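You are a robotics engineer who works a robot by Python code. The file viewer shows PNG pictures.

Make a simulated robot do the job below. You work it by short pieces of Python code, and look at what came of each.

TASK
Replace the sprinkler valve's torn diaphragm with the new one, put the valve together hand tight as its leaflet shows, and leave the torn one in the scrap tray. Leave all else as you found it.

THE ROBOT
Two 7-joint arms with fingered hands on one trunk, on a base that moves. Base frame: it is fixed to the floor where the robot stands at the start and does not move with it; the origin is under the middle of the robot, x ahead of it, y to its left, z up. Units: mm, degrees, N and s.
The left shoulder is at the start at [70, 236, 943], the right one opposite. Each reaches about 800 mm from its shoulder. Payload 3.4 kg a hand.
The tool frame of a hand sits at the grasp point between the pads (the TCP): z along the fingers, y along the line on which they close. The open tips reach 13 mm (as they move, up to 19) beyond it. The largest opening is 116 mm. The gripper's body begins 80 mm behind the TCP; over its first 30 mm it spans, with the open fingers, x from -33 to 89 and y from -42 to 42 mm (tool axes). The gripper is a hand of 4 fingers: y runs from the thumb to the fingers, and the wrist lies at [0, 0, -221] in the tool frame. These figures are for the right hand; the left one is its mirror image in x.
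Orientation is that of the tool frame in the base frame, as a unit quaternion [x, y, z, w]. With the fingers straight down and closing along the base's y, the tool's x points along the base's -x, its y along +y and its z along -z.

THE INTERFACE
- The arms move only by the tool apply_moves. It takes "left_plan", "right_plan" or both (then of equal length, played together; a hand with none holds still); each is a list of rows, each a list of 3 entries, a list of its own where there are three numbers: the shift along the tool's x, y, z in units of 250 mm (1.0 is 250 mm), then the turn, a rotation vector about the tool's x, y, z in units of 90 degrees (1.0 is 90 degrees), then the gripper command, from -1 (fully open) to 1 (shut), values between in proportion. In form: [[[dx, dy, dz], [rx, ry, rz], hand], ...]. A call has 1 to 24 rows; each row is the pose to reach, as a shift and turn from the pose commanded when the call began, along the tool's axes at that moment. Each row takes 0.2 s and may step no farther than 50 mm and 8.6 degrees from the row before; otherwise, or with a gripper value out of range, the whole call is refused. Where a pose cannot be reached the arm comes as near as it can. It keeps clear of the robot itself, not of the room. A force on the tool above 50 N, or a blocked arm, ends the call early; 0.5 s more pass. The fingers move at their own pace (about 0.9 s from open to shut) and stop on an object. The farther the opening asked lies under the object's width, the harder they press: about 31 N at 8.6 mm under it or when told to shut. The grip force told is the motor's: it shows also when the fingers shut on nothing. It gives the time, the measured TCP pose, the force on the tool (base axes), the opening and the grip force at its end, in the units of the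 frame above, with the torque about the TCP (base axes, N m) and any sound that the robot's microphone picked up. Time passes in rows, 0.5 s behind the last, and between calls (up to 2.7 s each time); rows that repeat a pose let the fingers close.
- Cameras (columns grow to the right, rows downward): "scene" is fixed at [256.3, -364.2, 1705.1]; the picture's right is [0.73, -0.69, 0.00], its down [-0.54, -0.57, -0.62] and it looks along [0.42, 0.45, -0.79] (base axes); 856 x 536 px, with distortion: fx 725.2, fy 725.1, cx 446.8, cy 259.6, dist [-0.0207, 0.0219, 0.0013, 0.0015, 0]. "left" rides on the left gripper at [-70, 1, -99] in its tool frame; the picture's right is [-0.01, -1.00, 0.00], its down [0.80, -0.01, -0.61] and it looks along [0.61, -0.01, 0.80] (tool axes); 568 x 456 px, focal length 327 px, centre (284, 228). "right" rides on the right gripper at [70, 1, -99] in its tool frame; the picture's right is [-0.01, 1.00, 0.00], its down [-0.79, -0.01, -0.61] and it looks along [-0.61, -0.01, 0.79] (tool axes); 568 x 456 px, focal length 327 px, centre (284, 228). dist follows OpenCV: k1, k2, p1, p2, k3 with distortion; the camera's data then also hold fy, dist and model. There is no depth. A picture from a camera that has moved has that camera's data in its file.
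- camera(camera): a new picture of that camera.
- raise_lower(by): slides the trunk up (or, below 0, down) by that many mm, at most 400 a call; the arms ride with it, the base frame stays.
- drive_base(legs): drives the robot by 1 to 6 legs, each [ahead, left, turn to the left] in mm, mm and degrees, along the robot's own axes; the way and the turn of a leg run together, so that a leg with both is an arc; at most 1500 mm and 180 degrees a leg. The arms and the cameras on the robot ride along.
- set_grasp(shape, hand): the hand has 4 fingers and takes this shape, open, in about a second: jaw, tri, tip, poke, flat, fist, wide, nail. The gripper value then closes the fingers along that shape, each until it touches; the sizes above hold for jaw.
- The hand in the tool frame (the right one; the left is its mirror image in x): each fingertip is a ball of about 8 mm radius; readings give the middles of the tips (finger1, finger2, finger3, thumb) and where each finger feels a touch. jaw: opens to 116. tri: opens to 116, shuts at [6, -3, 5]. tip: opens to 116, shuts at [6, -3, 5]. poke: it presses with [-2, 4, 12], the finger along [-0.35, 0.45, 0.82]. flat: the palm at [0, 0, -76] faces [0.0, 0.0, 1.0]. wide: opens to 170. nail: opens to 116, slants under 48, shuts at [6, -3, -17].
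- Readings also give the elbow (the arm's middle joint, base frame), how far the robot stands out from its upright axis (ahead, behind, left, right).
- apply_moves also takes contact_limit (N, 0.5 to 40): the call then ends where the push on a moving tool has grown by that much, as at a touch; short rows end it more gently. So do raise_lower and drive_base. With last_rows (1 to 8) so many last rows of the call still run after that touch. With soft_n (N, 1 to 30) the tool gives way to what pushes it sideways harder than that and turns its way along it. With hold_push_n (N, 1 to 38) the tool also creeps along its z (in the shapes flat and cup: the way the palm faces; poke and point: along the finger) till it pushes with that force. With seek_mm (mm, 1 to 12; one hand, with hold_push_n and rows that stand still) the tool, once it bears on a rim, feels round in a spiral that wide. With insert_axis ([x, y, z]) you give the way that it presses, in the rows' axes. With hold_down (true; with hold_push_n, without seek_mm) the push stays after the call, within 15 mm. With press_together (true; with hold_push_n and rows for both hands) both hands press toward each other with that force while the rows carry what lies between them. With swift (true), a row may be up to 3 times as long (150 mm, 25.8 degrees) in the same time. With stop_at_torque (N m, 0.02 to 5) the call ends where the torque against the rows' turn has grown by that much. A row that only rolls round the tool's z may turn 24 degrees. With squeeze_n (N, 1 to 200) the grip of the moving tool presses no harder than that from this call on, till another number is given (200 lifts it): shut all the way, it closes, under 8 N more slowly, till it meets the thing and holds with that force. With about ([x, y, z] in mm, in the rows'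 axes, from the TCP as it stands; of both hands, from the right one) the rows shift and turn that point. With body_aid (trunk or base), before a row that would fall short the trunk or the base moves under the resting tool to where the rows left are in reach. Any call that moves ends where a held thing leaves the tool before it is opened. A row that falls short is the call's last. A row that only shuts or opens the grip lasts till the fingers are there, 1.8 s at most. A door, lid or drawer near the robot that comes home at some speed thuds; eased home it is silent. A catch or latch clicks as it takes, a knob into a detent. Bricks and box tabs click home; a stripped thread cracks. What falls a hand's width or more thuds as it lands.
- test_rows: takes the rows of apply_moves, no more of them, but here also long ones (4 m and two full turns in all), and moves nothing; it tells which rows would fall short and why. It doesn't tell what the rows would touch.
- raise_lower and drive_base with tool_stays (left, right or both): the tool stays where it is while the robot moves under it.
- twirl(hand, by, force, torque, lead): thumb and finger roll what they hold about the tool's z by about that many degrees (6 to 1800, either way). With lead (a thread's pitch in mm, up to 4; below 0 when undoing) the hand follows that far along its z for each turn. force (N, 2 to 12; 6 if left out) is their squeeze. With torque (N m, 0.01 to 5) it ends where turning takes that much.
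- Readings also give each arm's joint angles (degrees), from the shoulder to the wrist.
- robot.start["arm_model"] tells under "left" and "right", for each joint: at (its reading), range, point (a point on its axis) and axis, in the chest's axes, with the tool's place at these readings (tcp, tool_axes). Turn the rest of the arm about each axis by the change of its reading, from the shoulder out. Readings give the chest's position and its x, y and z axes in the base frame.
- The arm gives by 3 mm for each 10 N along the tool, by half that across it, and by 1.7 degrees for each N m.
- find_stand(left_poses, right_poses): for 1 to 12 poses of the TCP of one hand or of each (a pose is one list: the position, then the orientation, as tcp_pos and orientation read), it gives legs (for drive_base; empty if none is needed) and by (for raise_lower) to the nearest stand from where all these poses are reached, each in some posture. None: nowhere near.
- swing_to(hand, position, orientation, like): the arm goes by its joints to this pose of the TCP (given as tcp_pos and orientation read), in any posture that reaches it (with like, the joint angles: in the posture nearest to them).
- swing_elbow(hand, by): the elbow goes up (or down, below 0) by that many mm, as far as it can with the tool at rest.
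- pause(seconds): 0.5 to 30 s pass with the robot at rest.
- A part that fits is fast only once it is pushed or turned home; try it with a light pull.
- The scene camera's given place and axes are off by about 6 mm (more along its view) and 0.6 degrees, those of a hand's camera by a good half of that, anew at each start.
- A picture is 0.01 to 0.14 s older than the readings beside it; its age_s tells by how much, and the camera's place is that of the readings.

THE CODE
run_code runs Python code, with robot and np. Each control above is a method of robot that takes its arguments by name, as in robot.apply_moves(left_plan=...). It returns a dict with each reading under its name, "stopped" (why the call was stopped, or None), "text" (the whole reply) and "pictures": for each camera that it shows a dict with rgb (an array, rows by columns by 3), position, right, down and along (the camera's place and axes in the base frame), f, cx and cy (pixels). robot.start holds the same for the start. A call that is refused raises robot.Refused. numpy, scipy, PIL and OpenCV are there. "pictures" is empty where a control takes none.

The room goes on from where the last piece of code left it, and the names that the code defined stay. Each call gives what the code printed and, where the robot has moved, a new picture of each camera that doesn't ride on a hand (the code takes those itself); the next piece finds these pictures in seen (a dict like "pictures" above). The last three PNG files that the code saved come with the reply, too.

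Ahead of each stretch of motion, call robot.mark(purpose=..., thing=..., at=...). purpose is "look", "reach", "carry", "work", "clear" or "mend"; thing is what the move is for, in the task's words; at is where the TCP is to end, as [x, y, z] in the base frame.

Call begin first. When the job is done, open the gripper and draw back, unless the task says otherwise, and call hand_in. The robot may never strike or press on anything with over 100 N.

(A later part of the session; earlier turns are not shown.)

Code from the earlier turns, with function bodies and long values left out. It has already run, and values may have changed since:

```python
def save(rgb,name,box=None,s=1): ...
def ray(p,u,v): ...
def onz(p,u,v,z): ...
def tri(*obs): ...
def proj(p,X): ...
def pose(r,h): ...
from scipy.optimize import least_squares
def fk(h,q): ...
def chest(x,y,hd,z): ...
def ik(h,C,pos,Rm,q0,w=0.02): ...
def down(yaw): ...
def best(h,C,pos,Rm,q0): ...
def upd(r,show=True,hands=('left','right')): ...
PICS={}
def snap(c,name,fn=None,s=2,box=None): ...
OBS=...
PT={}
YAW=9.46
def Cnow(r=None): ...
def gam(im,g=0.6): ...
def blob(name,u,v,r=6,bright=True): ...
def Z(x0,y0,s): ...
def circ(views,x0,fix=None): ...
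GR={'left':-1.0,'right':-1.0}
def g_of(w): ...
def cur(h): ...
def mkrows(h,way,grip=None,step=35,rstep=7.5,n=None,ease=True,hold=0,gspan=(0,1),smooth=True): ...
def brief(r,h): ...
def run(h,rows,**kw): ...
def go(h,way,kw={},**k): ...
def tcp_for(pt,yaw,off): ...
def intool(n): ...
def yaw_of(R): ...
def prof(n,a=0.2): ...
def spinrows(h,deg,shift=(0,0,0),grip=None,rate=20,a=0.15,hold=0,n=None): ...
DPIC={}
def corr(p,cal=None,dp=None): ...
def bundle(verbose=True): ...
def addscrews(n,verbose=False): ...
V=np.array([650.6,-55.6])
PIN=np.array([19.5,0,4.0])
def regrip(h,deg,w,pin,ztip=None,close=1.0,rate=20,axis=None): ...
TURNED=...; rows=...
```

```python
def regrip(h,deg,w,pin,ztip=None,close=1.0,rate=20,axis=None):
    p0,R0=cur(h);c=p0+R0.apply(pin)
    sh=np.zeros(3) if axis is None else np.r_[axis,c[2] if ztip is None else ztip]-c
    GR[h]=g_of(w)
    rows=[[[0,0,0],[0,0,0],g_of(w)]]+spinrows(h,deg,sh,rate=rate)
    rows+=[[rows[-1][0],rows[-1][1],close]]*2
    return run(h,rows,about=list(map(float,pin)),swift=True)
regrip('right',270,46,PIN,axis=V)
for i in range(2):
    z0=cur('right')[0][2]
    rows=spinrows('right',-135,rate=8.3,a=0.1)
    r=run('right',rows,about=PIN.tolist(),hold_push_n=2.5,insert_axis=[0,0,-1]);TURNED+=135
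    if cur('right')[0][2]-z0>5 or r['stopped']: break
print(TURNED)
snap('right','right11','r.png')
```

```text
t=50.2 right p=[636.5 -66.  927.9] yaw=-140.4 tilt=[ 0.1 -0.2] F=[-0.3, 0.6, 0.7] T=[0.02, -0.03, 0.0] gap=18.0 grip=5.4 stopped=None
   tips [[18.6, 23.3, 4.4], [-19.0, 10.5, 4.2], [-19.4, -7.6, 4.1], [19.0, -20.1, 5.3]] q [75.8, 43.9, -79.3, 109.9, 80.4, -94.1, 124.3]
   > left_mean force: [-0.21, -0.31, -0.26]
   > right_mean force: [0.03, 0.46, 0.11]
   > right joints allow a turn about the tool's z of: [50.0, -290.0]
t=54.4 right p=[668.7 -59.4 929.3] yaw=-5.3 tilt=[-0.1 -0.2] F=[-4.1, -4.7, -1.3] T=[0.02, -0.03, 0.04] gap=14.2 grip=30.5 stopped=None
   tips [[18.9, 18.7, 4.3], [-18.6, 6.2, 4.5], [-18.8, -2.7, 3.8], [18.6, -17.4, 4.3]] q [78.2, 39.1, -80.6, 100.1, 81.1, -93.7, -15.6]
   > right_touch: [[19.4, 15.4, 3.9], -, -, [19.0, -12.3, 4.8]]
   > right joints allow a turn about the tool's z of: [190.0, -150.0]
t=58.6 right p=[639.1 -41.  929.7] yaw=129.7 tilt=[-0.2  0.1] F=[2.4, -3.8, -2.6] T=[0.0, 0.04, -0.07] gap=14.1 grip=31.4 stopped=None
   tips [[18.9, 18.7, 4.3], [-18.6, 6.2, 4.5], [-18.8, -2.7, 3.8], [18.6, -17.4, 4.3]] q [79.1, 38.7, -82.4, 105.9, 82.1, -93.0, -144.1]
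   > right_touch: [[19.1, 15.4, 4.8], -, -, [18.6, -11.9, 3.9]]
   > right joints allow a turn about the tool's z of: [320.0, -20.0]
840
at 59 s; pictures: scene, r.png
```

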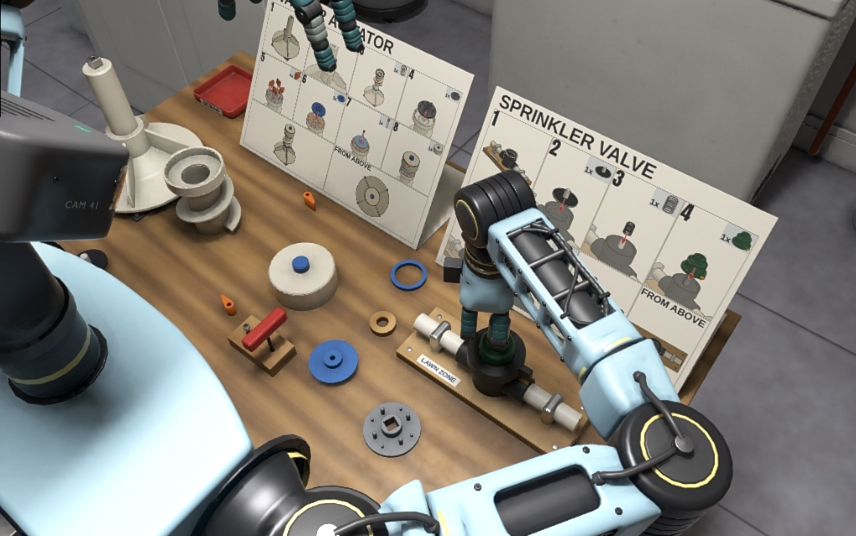

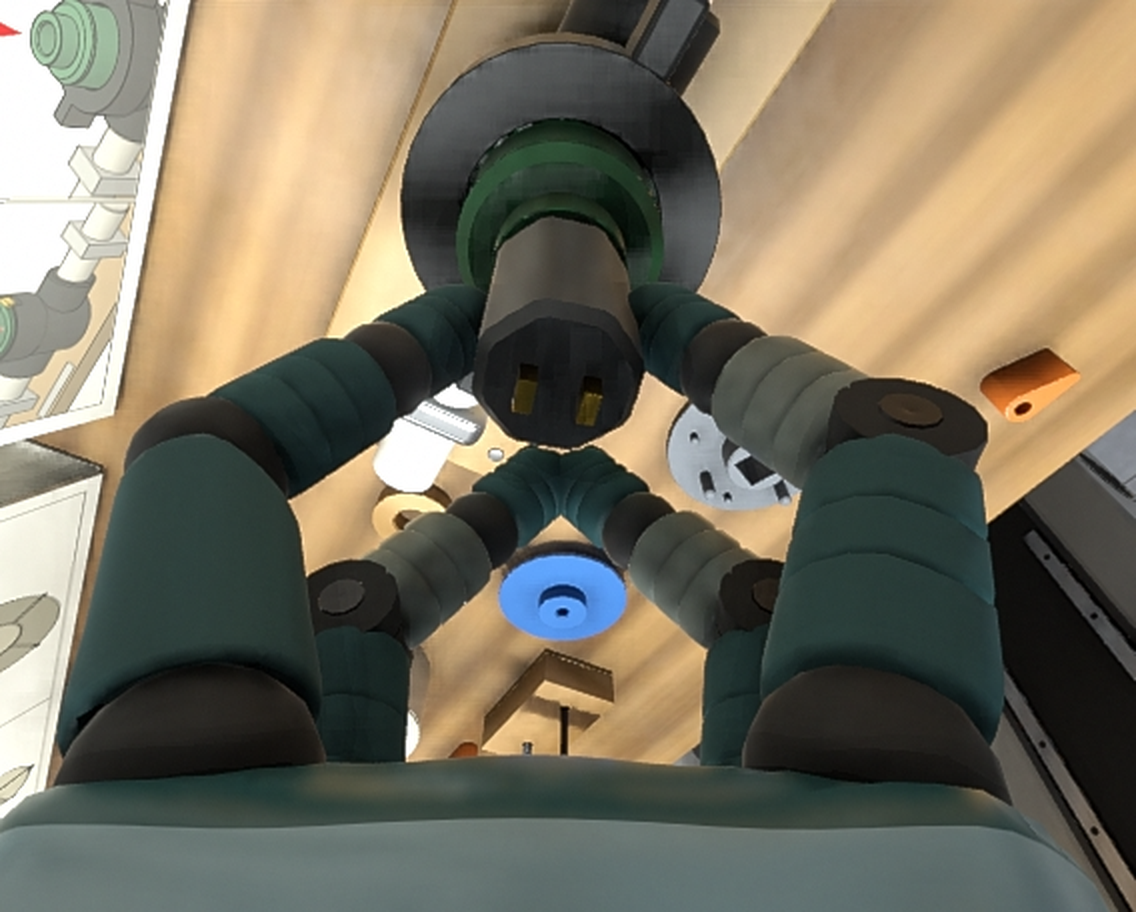

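```python
rows=spinrows('right',-8,shift=(0.5,-0.9,0),n=2,hold=2)
r=run('right',rows,about=PIN.tolist(),hold_push_n=5,insert_axis=[0,0,-1])
snap('right','right12','r.png')
```

```text
t=59.6 right p=[637.9 -43.9 929.9] yaw=137.5 tilt=[-0.4  0. ] F=[1.2, -1.3, -5.4] T=[0.05, 0.06, -0.02] gap=14.1 grip=31.4 stopped=None
   tips [[18.9, 18.7, 4.3], [-18.6, 6.2, 4.5], [-18.8, -2.7, 3.8], [18.6, -17.4, 4.3]] q [79.2, 39.1, -82.5, 106.5, 82.3, -93.0, -151.8]
   > left_mean force: [-0.27, -0.09, 0.07]
   > right_mean force: [1.53, -2.04, -4.89]
   > right_touch: [[18.6, 14.8, 4.3], -, -, [18.1, -12.2, 3.8]]
   > right joints allow a turn about the tool's z of: [330.0, -20.0]
at 60 s; pictures: scene, r.png
```

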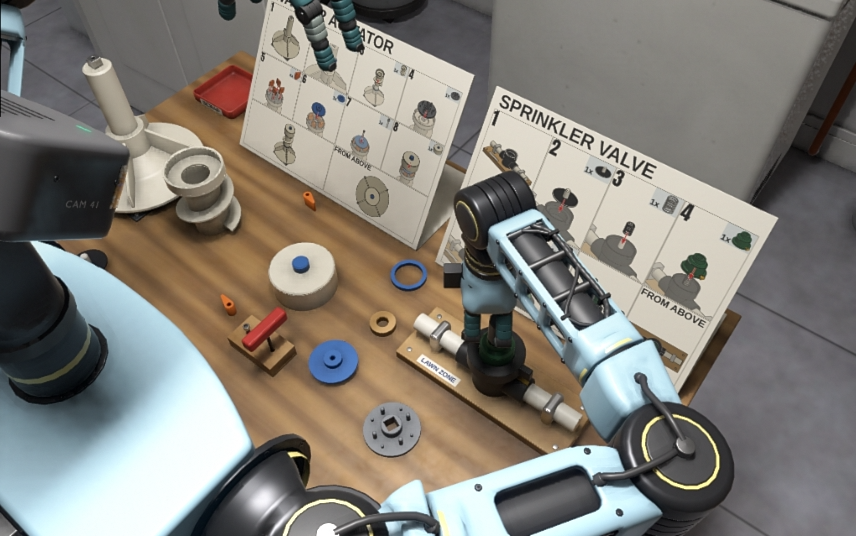

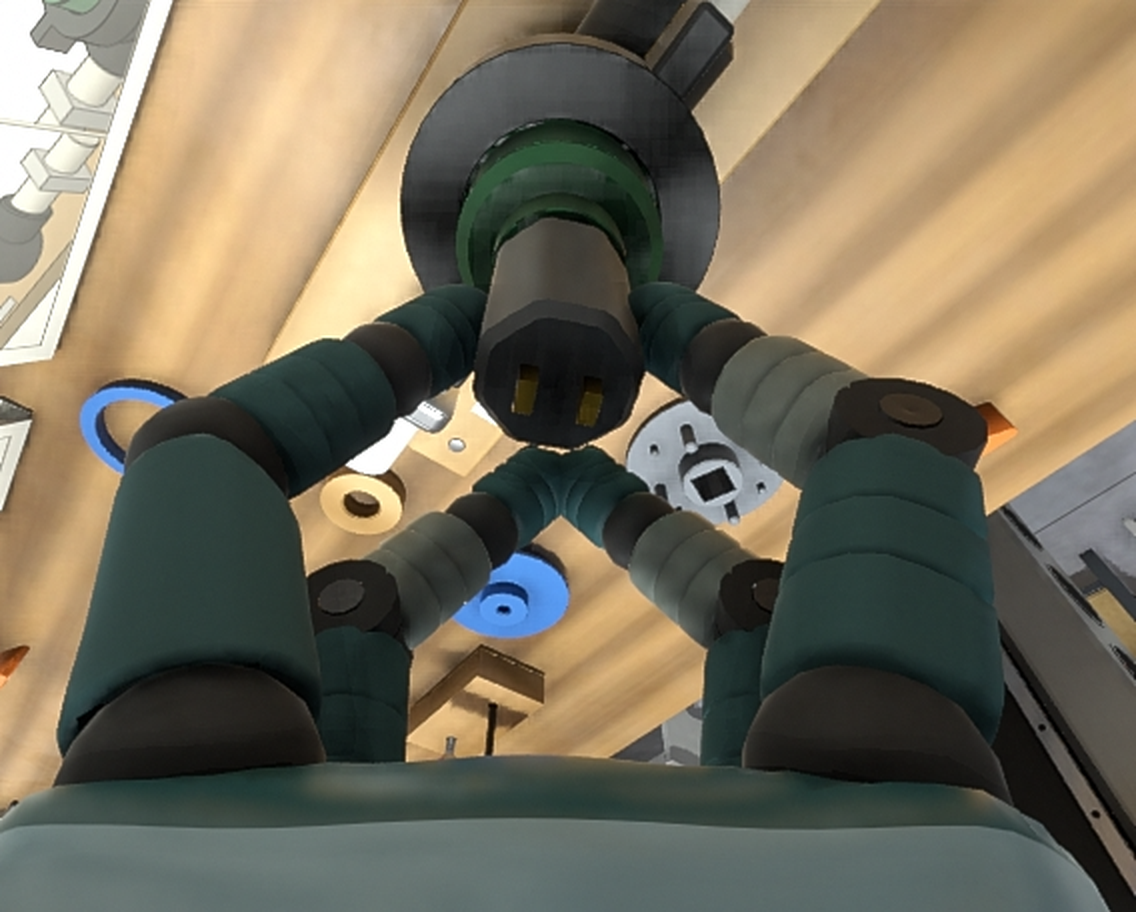

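```python
def regrip(h,deg,w,pin,ztip=None,close=1.0,rate=20,axis=None,wait=4):
    p0,R0=cur(h);c=p0+R0.apply(pin)
    sh=np.zeros(3) if axis is None else np.r_[axis,c[2] if ztip is None else ztip]-c
    GR[h]=g_of(w)
    rows=[[[0,0,0],[0,0,0],g_of(w)]]+spinrows(h,deg,sh,rate=rate)
    rows+=[[rows[-1][0],rows[-1][1],close]]*wait
    return run(h,rows,about=list(map(float,pin)),swift=True)
V=np.array([651.0,-56.0]);TURNED=840
regrip('right',278,46,PIN,axis=V)
for i in range(3):
    z0=cur('right')[0][2]
    rows=spinrows('right',-90,rate=8.3,a=0.12)
    r=run('right',rows,about=PIN.tolist(),hold_push_n=3,insert_axis=[0,0,-1]);TURNED+=90
    if cur('right')[0][2]-z0>4 or r['stopped']: break
print(TURNED)
snap('right','right13','r.png')
```

```text
t=67.5 right p=[634.4 -67.  931.3] yaw=-140.5 tilt=[ 0.1 -0.1] F=[1.3, -0.6, -0.6] T=[-0.11, 0.0, 0.02] gap=14.7 grip=30.2 stopped=None
   tips [[19.1, 21.1, 4.5], [-19.3, 4.2, 4.5], [-18.9, -5.8, 4.1], [18.8, -16.2, 2.6]] q [66.3, 41.6, -67.9, 110.2, 75.0, -101.3, 123.2]
   > left_mean force: [0.13, 0.0, -0.09]
   > right_mean force: [0.29, 0.01, -0.17]
   > right_touch: [[18.3, 16.2, 4.7], -, -, [19.5, -11.6, 3.0]]
   > right joints allow a turn about the tool's z of: [50.0, -290.0]
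t=70.5 right p=[661.5 -71.4 931.5] yaw=-50.3 tilt=[ 0.1 -0.3] F=[-2.7, -4.4, -3.0] T=[-0.07, -0.11, 0.06] gap=14.8 grip=30.9 stopped=None
   tips [[19.0, 19.2, 4.9], [-19.3, 4.2, 4.5], [-18.9, -5.8, 4.1], [19.5, -16.8, 2.7]] q [70.5, 40.9, -71.2, 103.8, 76.6, -99.0, 28.8]
   > right_touch: [[18.2, 15.2, 4.4], -, -, [19.2, -13.4, 3.1]]
   > right joints allow a turn about the tool's z of: [150.0, -200.0]
t=73.8 right p=[666.7 -44.1 932.7] yaw=40.0 tilt=[ 0.  -0.1] F=[1.0, -7.3, -2.7] T=[0.03, -0.06, 0.06] gap=14.8 grip=30.8 stopped=None
   tips [[18.2, 19.4, 3.4], [-19.3, 4.2, 4.5], [-18.9, -5.8, 4.1], [19.3, -17.9, 4.4]] q [73.9, 36.2, -75.0, 100.0, 77.8, -97.5, -59.5]
   > right_touch: [[18.3, 13.5, 4.5], -, -, [18.2, -12.9, 4.2]]
   > right joints allow a turn about the tool's z of: [230.0, -110.0]
t=76.8 right p=[638.3 -39.6 936. ] yaw=129.7 tilt=[ 0.1 -0. ] F=[-0.2, -0.6, -0.2] T=[-0.02, -0.02, 0.02] gap=14.8 grip=30.3 stopped=None
   tips [[18.2, 19.4, 3.4], [-19.3, 4.2, 4.5], [-18.9, -5.8, 4.1], [18.7, -17.2, 2.4]] q [75.6, 38.1, -77.5, 106.6, 79.9, -96.4, -143.8]
   > right_touch: [[18.2, 15.0, 4.0], -, -, [19.3, -13.0, 3.1]]
   > right joints allow a turn about the tool's z of: [320.0, -20.0]
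1110
at 77 s; pictures: scene, r.png
```

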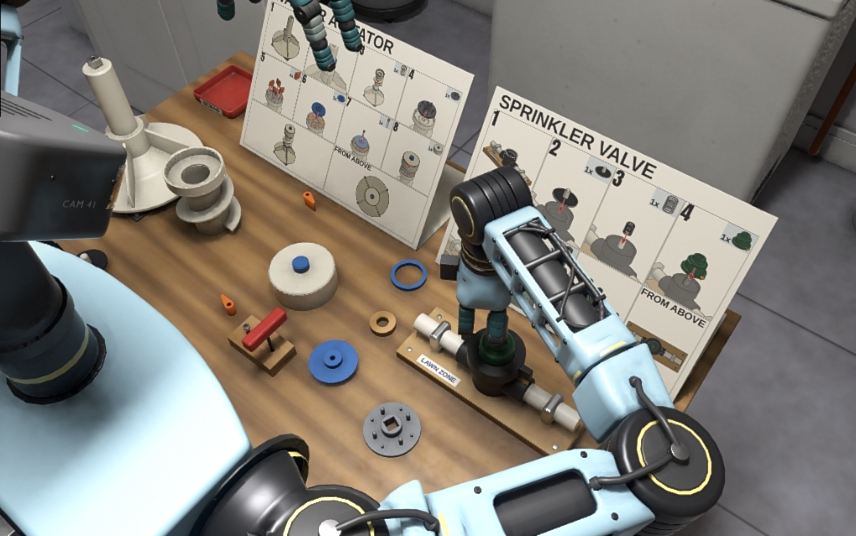

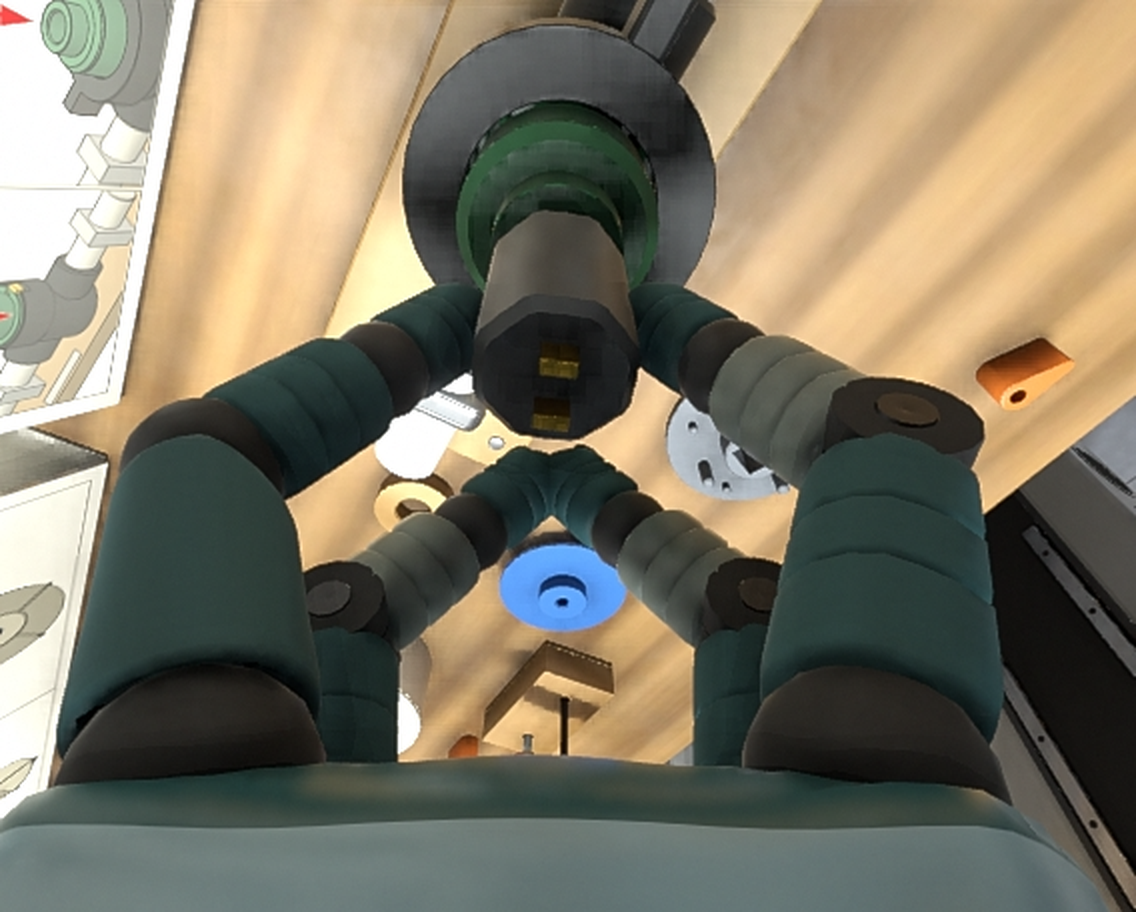

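```python
ST_POS=PT['wood'].copy();print(ST_POS)
SOLH=np.array([20,0.8,4.0])
t1=tcp_for([*ST_POS[:2],862],YAW+90,SOLH)
robot.mark(purpose='carry',thing='solenoid',at=tcp_for([*ST_POS[:2],811],YAW+90,SOLH).tolist())
p0,R0=cur('right')
go('right',[(p0+[0,0,28],None),(t1+[12,-50,85],YAW+95),(t1,YAW+90)],step=25)
snap('right','right14','r.png');save(gam(snap('scene','scene14')['rgb'],.7),'a.png',(340,240,560,410),5)
```

```text
[599.2 130.  782. ]
t=81.4 right p=[596.7 151.4 867.6] yaw=99.4 tilt=[0. 0.] F=[-0.3, 0.6, 0.1] T=[0.0, -0.01, -0.03] gap=14.8 grip=30.6 stopped=None
   tips [[18.2, 19.4, 3.4], [-19.3, 4.2, 4.5], [-18.9, -5.8, 4.1], [18.7, -17.2, 2.4]] q [71.7, 0.6, -85.2, 76.9, 71.0, -90.1, -104.9]
   > right_touch: [[18.0, 15.1, 4.0], -, -, [18.8, -13.3, 2.5]]
   > right joints allow a turn about the tool's z of: [290.0, -60.0]
at 81 s; pictures: scene, r.png, a.png
```

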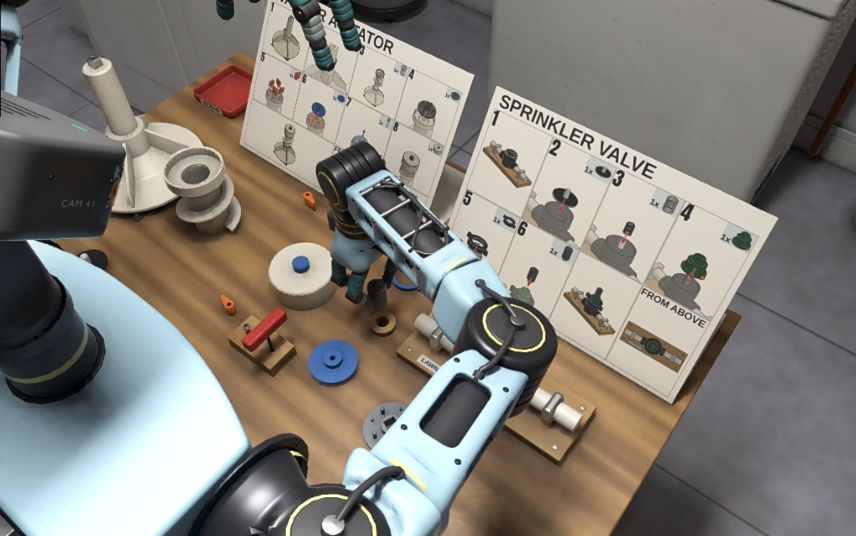

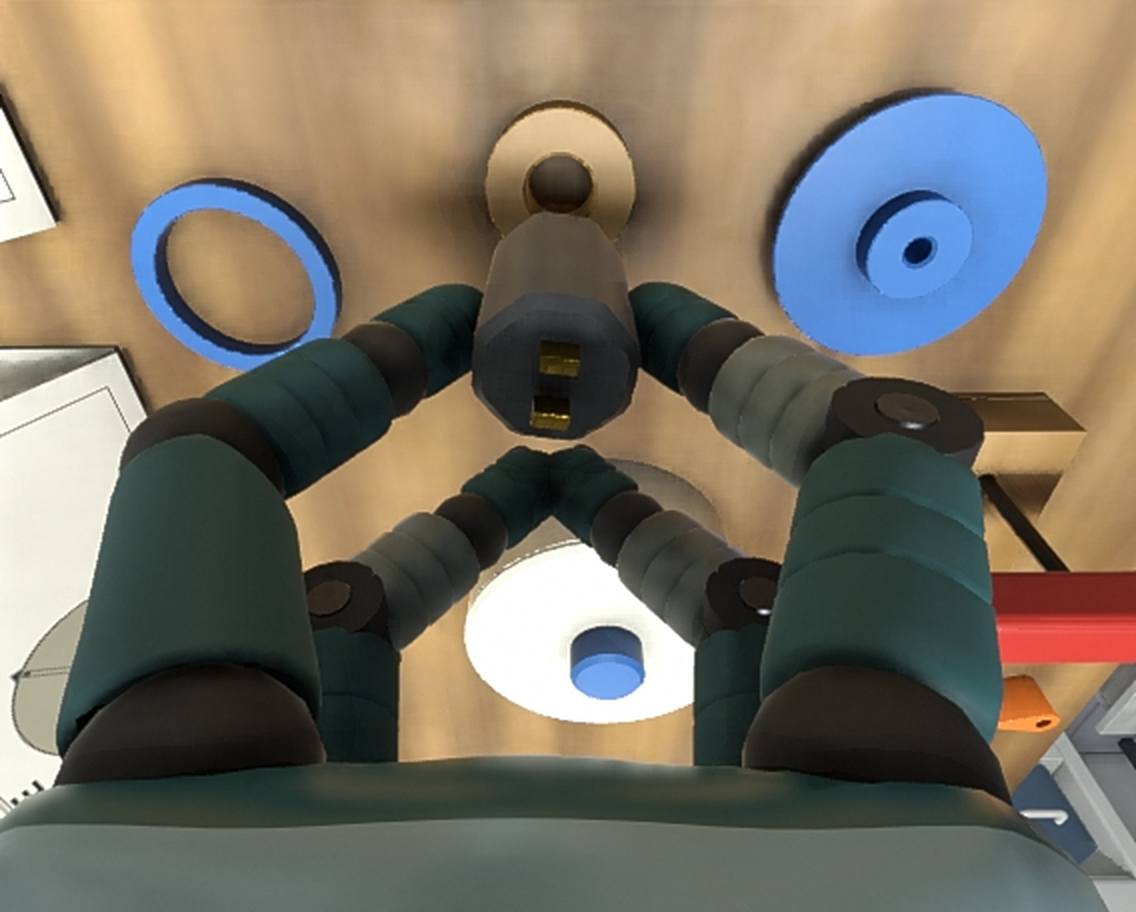

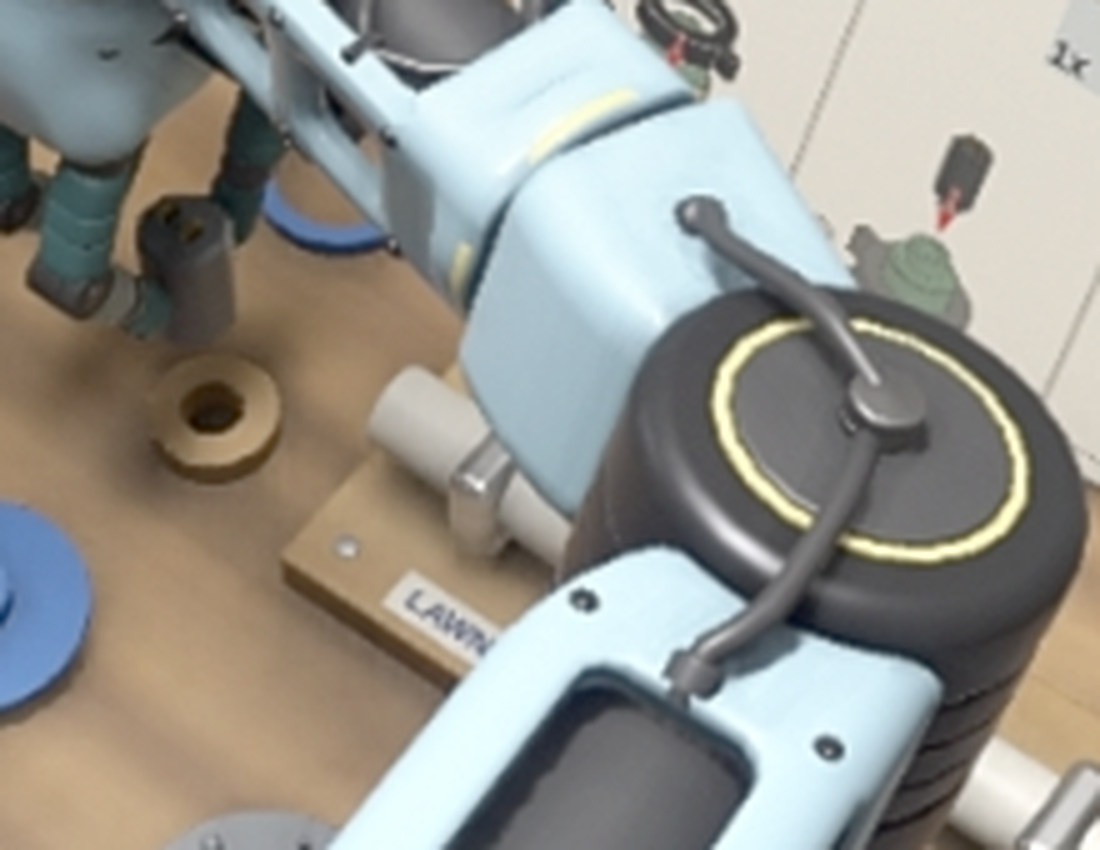

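```python
OBS['wood'].append(('right14',280,95));OBS['blue'].append(('right14',459.5,125));OBS['knob'].append(('right14',304,338))
bundle(False);print(PT['wood'],DPIC['right14'])
ct=intool('right14');c=corr('right14')
zt_=c['tcp'][2]-PT['wood'][2]
print('hole',[onz(ct,u/2,v/2,zt_) for u,v in [(525,190),(595,190),(560,153),(487,185),(634,185),(560,108)]])
for n,pins,bot in [('right14',[(557,362),(552,417)],(548,213)),('right5',[(514,403),(582,403)],(556,220)),('right8',[(513,395),(581,395)],(552,210))]:
    ct=intool(n);z0=15.0 if n=='right14' else 17
    print(n,np.mean([onz(ct,u/2,v/2,-z0) for u,v in pins],0),onz(ct,bot[0]/2,bot[1]/2,47-z0))
save(gam(PICS['right14']['rgb']),'a.png',(200,40,360,230),6)
```

```text
{'scene': [4.89, 3.52, -4.39, -0.35, 0.17, 0.06], 'left': [3.5, -0.32, -1.36, 0.24, 0.01, 0.08], 'right': [2.51, -0.89, -1.01, 0.3, 0.16, -0.06]}
centre [650.1 -55.1 791. ]
[599.1 128.9 783.4] [ 0.   0.6  0.   0.   0.  -0. ]
hole [array([23.4, -7.8, 84.2]), array([23.3, 10.7, 84.2]), array([32.5,  1.6, 84.2]), array([ 24.7, -17.8,  84.2]), array([24.5, 21. , 84.2]), array([42.8,  1.7, 84.2])]
right14 [ 21.8   1.5 -15. ] [33.  -0.3 32. ]
right5 [ 19.1  -2.7 -17. ] [31.1 -2.  30. ]
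right8 [ 19.   -0.9 -17. ] [31.7 -0.8 30. ]
at 81 s; pictures: a.png
```

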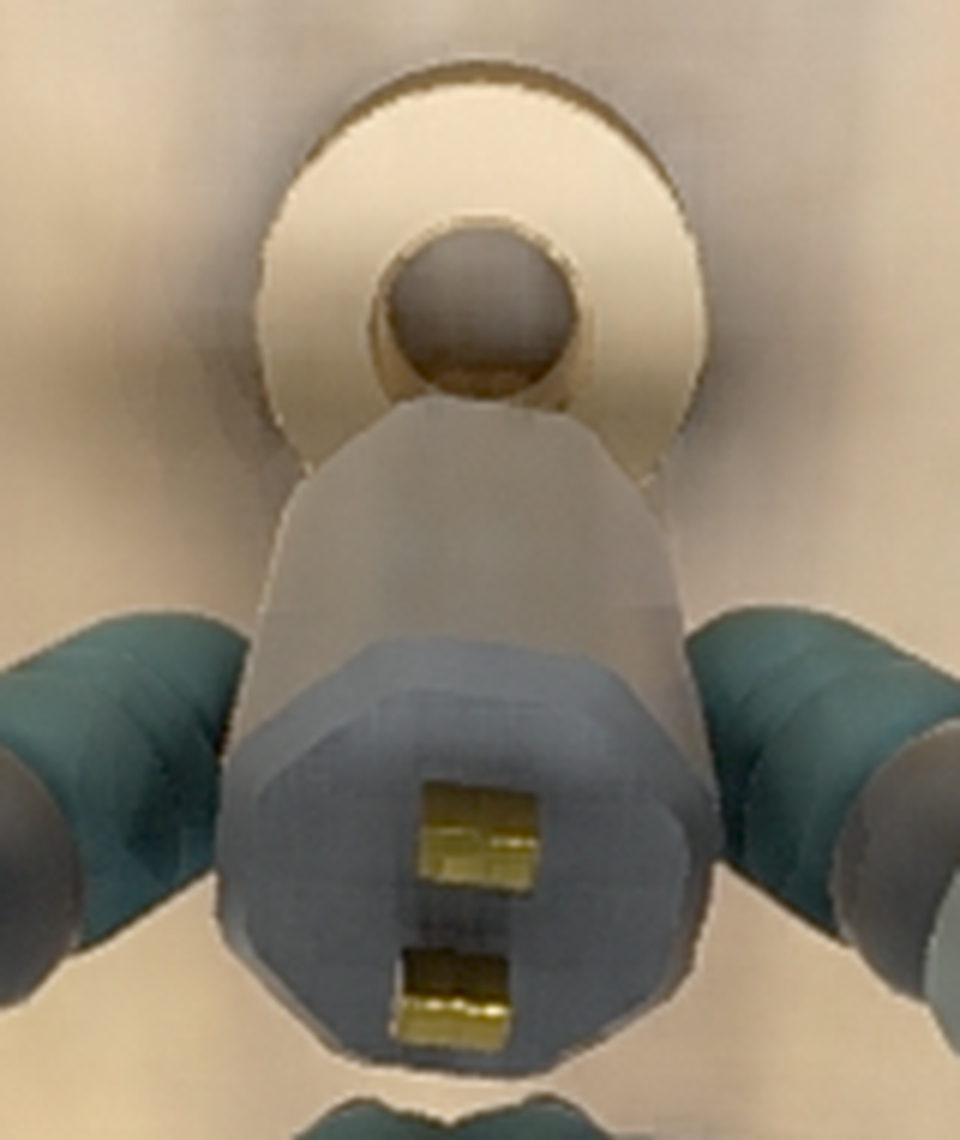

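```python
p0,R0=cur('right');d=R0.apply([2.5,0.6,0])
go('right',[(p0+d+[0,0,-35],None)],step=14)
p0,R0=cur('right')
def lower(h,dz,lim=4,step=3,**kw):
    n=int(np.ceil(abs(dz)/step));d=cur(h)[1].inv().apply([0,0,dz])
    rows=[[(d*(i+1)/n/250).tolist(),[0,0,0],GR[h]] for i in range(n)]
    return run(h,rows,contact_limit=lim,**kw)
lower('right',-24,3)
snap('right','right15','r.png')
```

```text
t=83.0 right p=[595.1 148.7 832.3] yaw=99.4 tilt=[0. 0.] F=[0.8, 0.0, -0.7] T=[0.03, 0.03, 0.0] gap=14.5 grip=31.0 stopped=None
   tips [[18.2, 19.4, 3.4], [-19.3, 4.2, 4.5], [-18.9, -5.8, 4.1], [18.7, -17.2, 2.4]] q [68.6, 0.5, -87.4, 74.9, 68.6, -86.7, -105.8]
   > right_touch: [[17.8, 15.5, 3.9], -, -, [18.7, -13.5, 2.6]]
   > right joints allow a turn about the tool's z of: [300.0, -60.0]
t=84.5 right p=[596.9 146.6 823.5] yaw=99.4 tilt=[0. 0.] F=[0.9, -0.5, -0.2] T=[-0.01, -0.01, 0.0] gap=14.5 grip=30.1 stopped=stopped in row 5 (right hand): the force on the tool changed by as much as was asked; the commanded pose now lies on the row's line, as far along as the tool got
   tips [[18.2, 19.4, 3.4], [-19.3, 4.2, 4.5], [-18.9, -5.8, 4.1], [18.4, -18.4, 4.8]] q [67.8, 0.5, -87.8, 74.3, 67.9, -85.8, -106.2]
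   > right_touch: [[18.1, 14.2, 3.9], -, -, [17.5, -12.6, 3.7]]
   > right joints allow a turn about the tool's z of: [300.0, -60.0]
   > stopped in row 5 (right hand): the force on the tool changed by as much as was asked; the commanded pose now lies on the row's line, as far along as the tool got
at 84 s; pictures: scene, r.png
```

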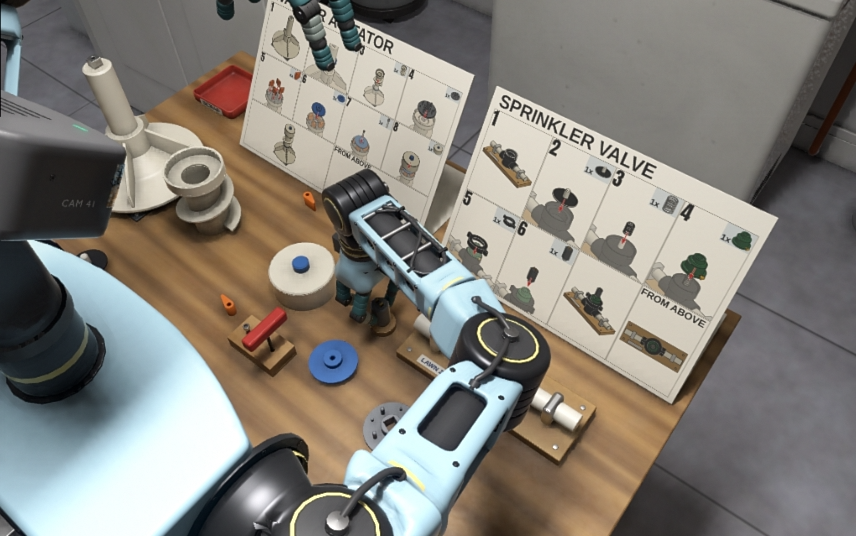

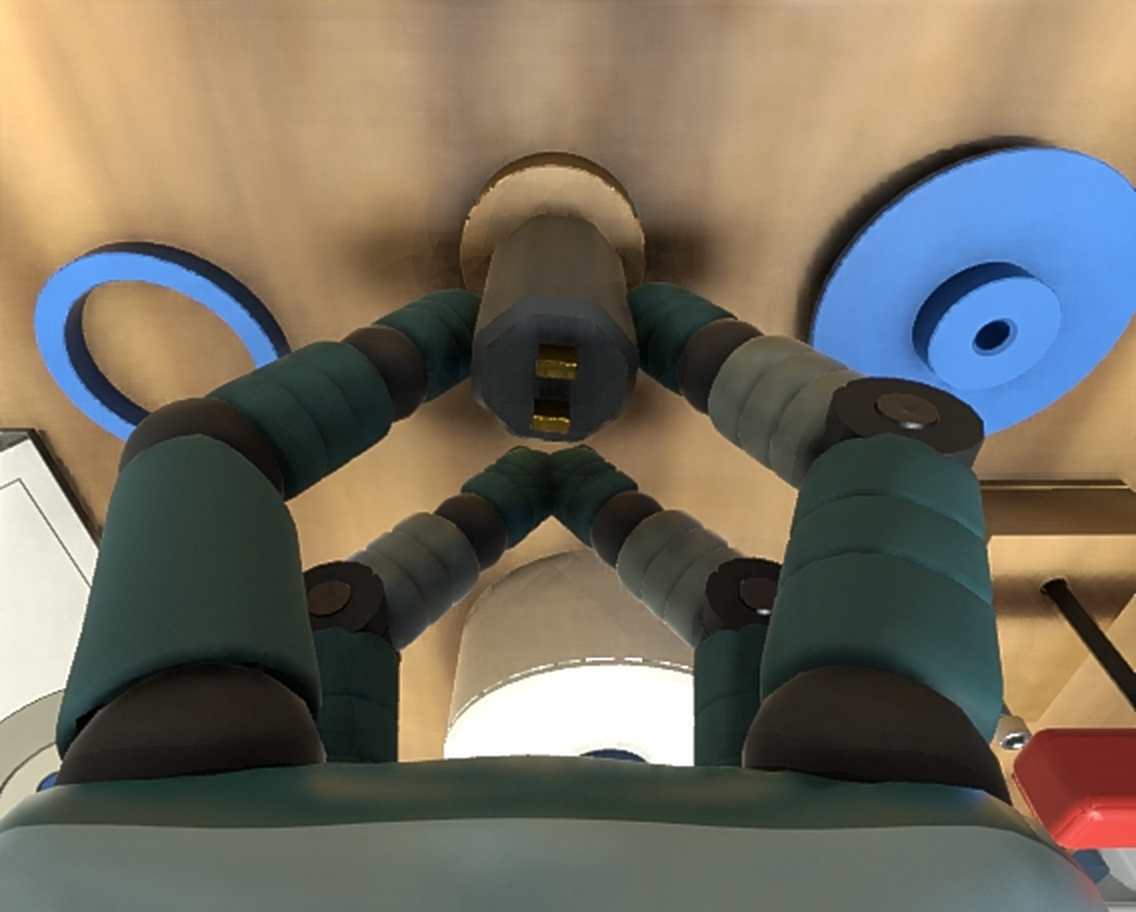

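```python
save(gam(PICS['right15']['rgb']),'a.png',(200,60,360,230),7)
save(gam(snap('scene','scene15')['rgb'],.6),'b.png',(350,280,420,350),14)
def circ_tool(n,pts,R=None,z=None,x0=(20,0,40,19)):
    ct=intool(n)
    def f(x):
        zz=z if z is not None else x[2];RR=R if R is not None else x[2]
        return [np.linalg.norm(onz(ct,u,v,zz)[:2]-x[:2])-RR for u,v in pts]
    o=least_squares(f,[x0[0],x0[1],x0[2] if z is None else x0[3]]);return o.x,round(float(np.std(o.fun)),2)
print(circ_tool('right14',Z(200,40,6)([(482,82),(340,135),(258,300),(280,435),(620,135),(707,320),(680,435)]),z=84.2))
```

```text
(array([22.7,  1.5, 20.1]), 0.16)
at 84 s; pictures: a.png, b.png
```

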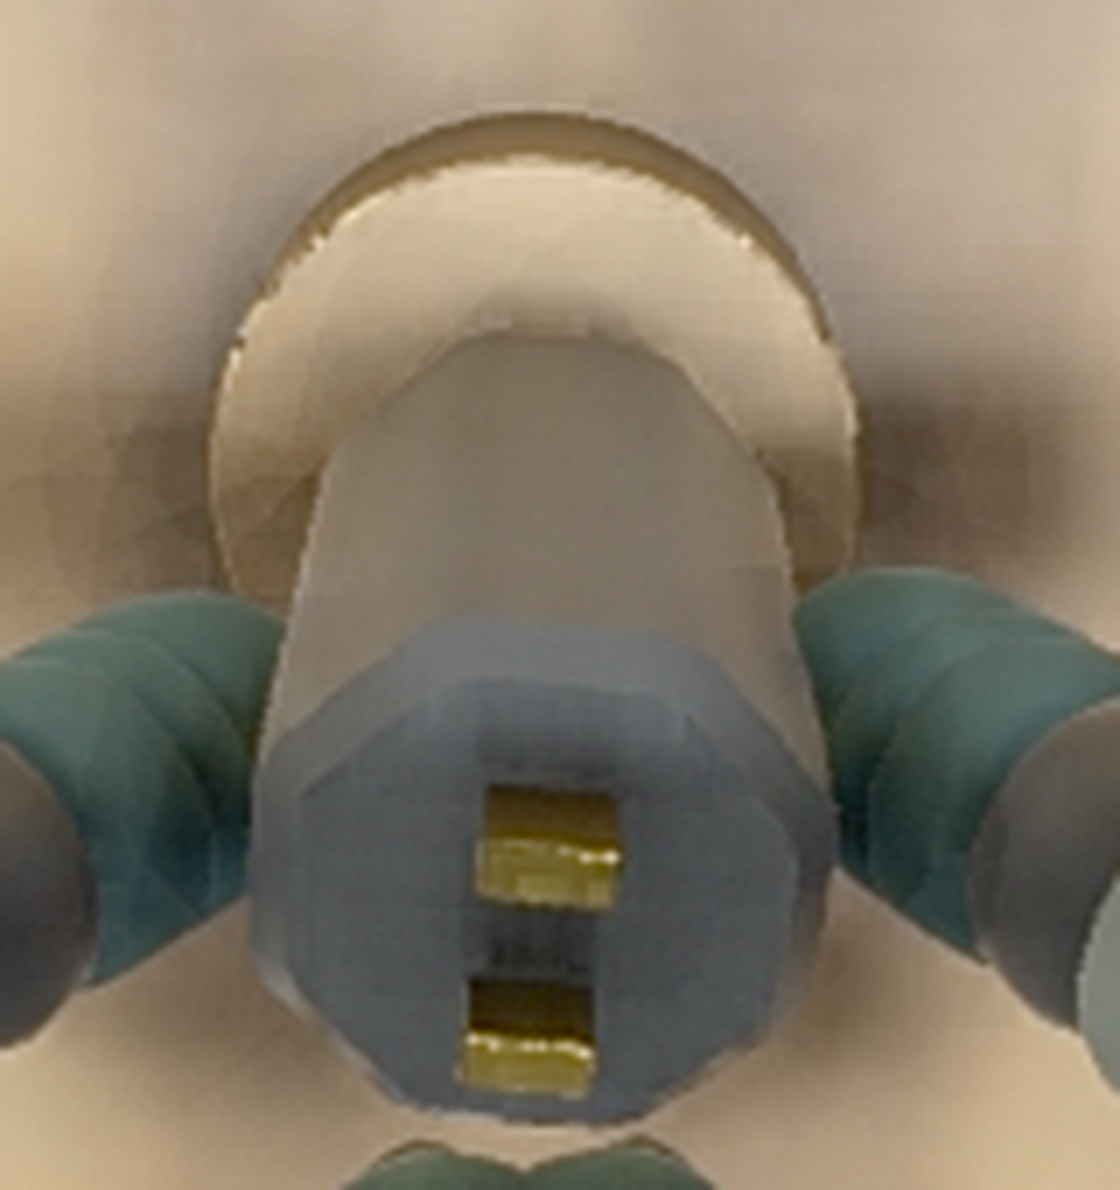

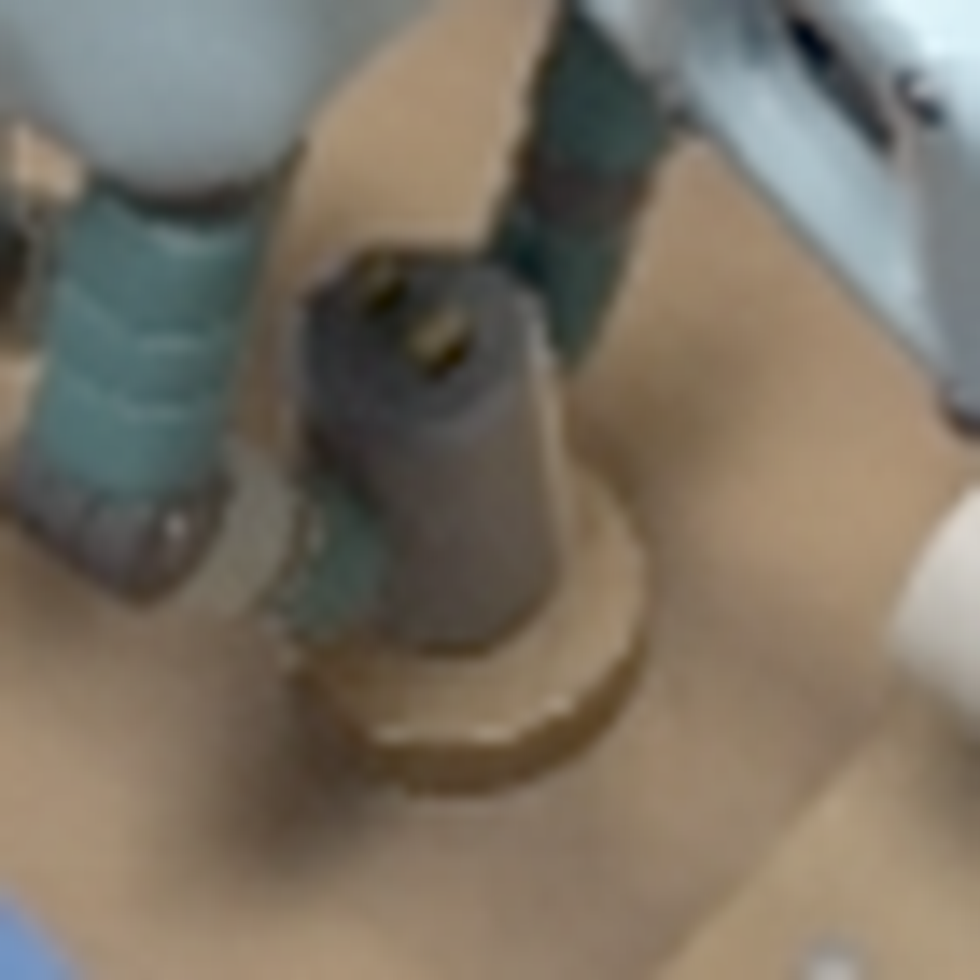

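```python
z7=Z(200,60,7)
print(circ_tool('right15',z7([(540,157),(400,185),(315,245),(240,350),(213,480),(228,580),(680,192),(750,243),(835,355),(858,470),(848,555)]),R=20.1))
ct=intool('right15')
for z in (24,28,32):
    print(z,[onz(ct,u,v,z) for u,v in z7([(470,335),(630,338),(330,455),(770,470)])])
for z in (-8,-11,-14):
    print(z,[onz(ct,u,v,z) for u,v in z7([(435,620),(665,635),(255,770),(838,810),(250,955),(400,1112),(625,1122)])])
sc=corr('scene15');z14=Z(350,280,14)
print('pins',tri((sc,*z14([(437,345)])[0]),(corr('right15'),*z7([(548,875)])[0])),tri((sc,*z14([(375,285)])[0]),(corr('right15'),*z7([(527,1068)])[0])))
print(corr('right15')['tcp'],PT['wood'])
```

```text
(array([17.9,  0.2, 41.5]), 0.12)
24 [array([33.4, -2.6, 24. ]), array([33.2,  5.7, 24. ]), array([ 27.1, -10.4,  24. ]), array([26.2, 13.3, 24. ])]
28 [array([32.2, -2.8, 28. ]), array([32. ,  5.8, 28. ]), array([ 25.7, -10.9,  28. ]), array([24.8, 13.6, 28. ])]
32 [array([31., -3., 32.]), array([30.8,  5.9, 32. ]), array([ 24.3, -11.3,  32. ]), array([23.3, 14. , 32. ])]
-8 [array([31.5, -2.9, -8. ]), array([30.8,  6.7, -8. ]), array([ 24.7, -11. ,  -8. ]), array([22.6, 14.4, -8. ]), array([ 15.3, -12.1,  -8. ]), array([ 6.5, -5.7, -8. ]), array([ 5.8,  5.1, -8. ])]
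-11 [array([ 32.8,  -2.7, -11. ]), array([ 32.1,   6.6, -11. ]), array([ 26.2, -10.5, -11. ]), array([ 24.2,  14. , -11. ]), array([ 17.2, -11.6, -11. ]), array([  8.6,  -5.4, -11. ]), array([  8. ,   5.1, -11. ])]
-14 [array([ 34.1,  -2.4, -14. ]), array([ 33.4,   6.5, -14. ]), array([ 27.7, -10. , -14. ]), array([ 25.8,  13.7, -14. ]), array([ 19., -11., -14.]), array([ 10.7,  -5.1, -14. ]), array([ 10.1,   5. , -14. ])]
pins (array([598.6, 126.2, 833.4]), [0.1, 0.1]) (array([598.2, 135.5, 834.9]), [0.1, 0.1])
[596.9 146.6 823.5] [599.1 128.9 783.4]
at 84 s; pictures: none, as the robot has not moved
```

```python
rows=[[[0,-1.3/250,0],[0,0,0],1.0]]+[[[0,-1.3/250,2*(i+1)/250],[0,0,0],1.0] for i in range(7)]
run('right',rows,contact_limit=3.5)
snap('right','right16');save(gam(PICS['right16']['rgb']),'a.png',(200,60,360,230),7)
save(gam(snap('scene','scene16')['rgb'],.6),'b.png',(350,280,420,350),14)
```

```text
t=86.5 right p=[597.8 146.4 816. ] yaw=99.4 tilt=[0. 0.] F=[-0.6, -0.5, -0.3] T=[0.04, -0.03, 0.05] gap=14.5 grip=30.8 stopped=stopped in row 8 (right hand): the force on the tool changed by as much as was asked; the commanded pose now lies on the row's line, as far along as the tool got
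   tips [[18.2, 19.4, 3.4], [-19.3, 4.2, 4.5], [-18.9, -5.8, 4.1], [18.4, -18.4, 4.8]] q [67.2, 0.2, -88.2, 73.2, 67.5, -85.1, -106.7]
   > right_touch: [[18.4, 14.3, 4.2], -, -, [17.8, -12.5, 3.7]]
   > right joints allow a turn about the tool's z of: [300.0, -60.0]
   > stopped in row 8 (right hand): the force on the tool changed by as much as was asked; the commanded pose now lies on the row's line, as far along as the tool got
at 86 s; pictures: scene, a.png, b.png
```

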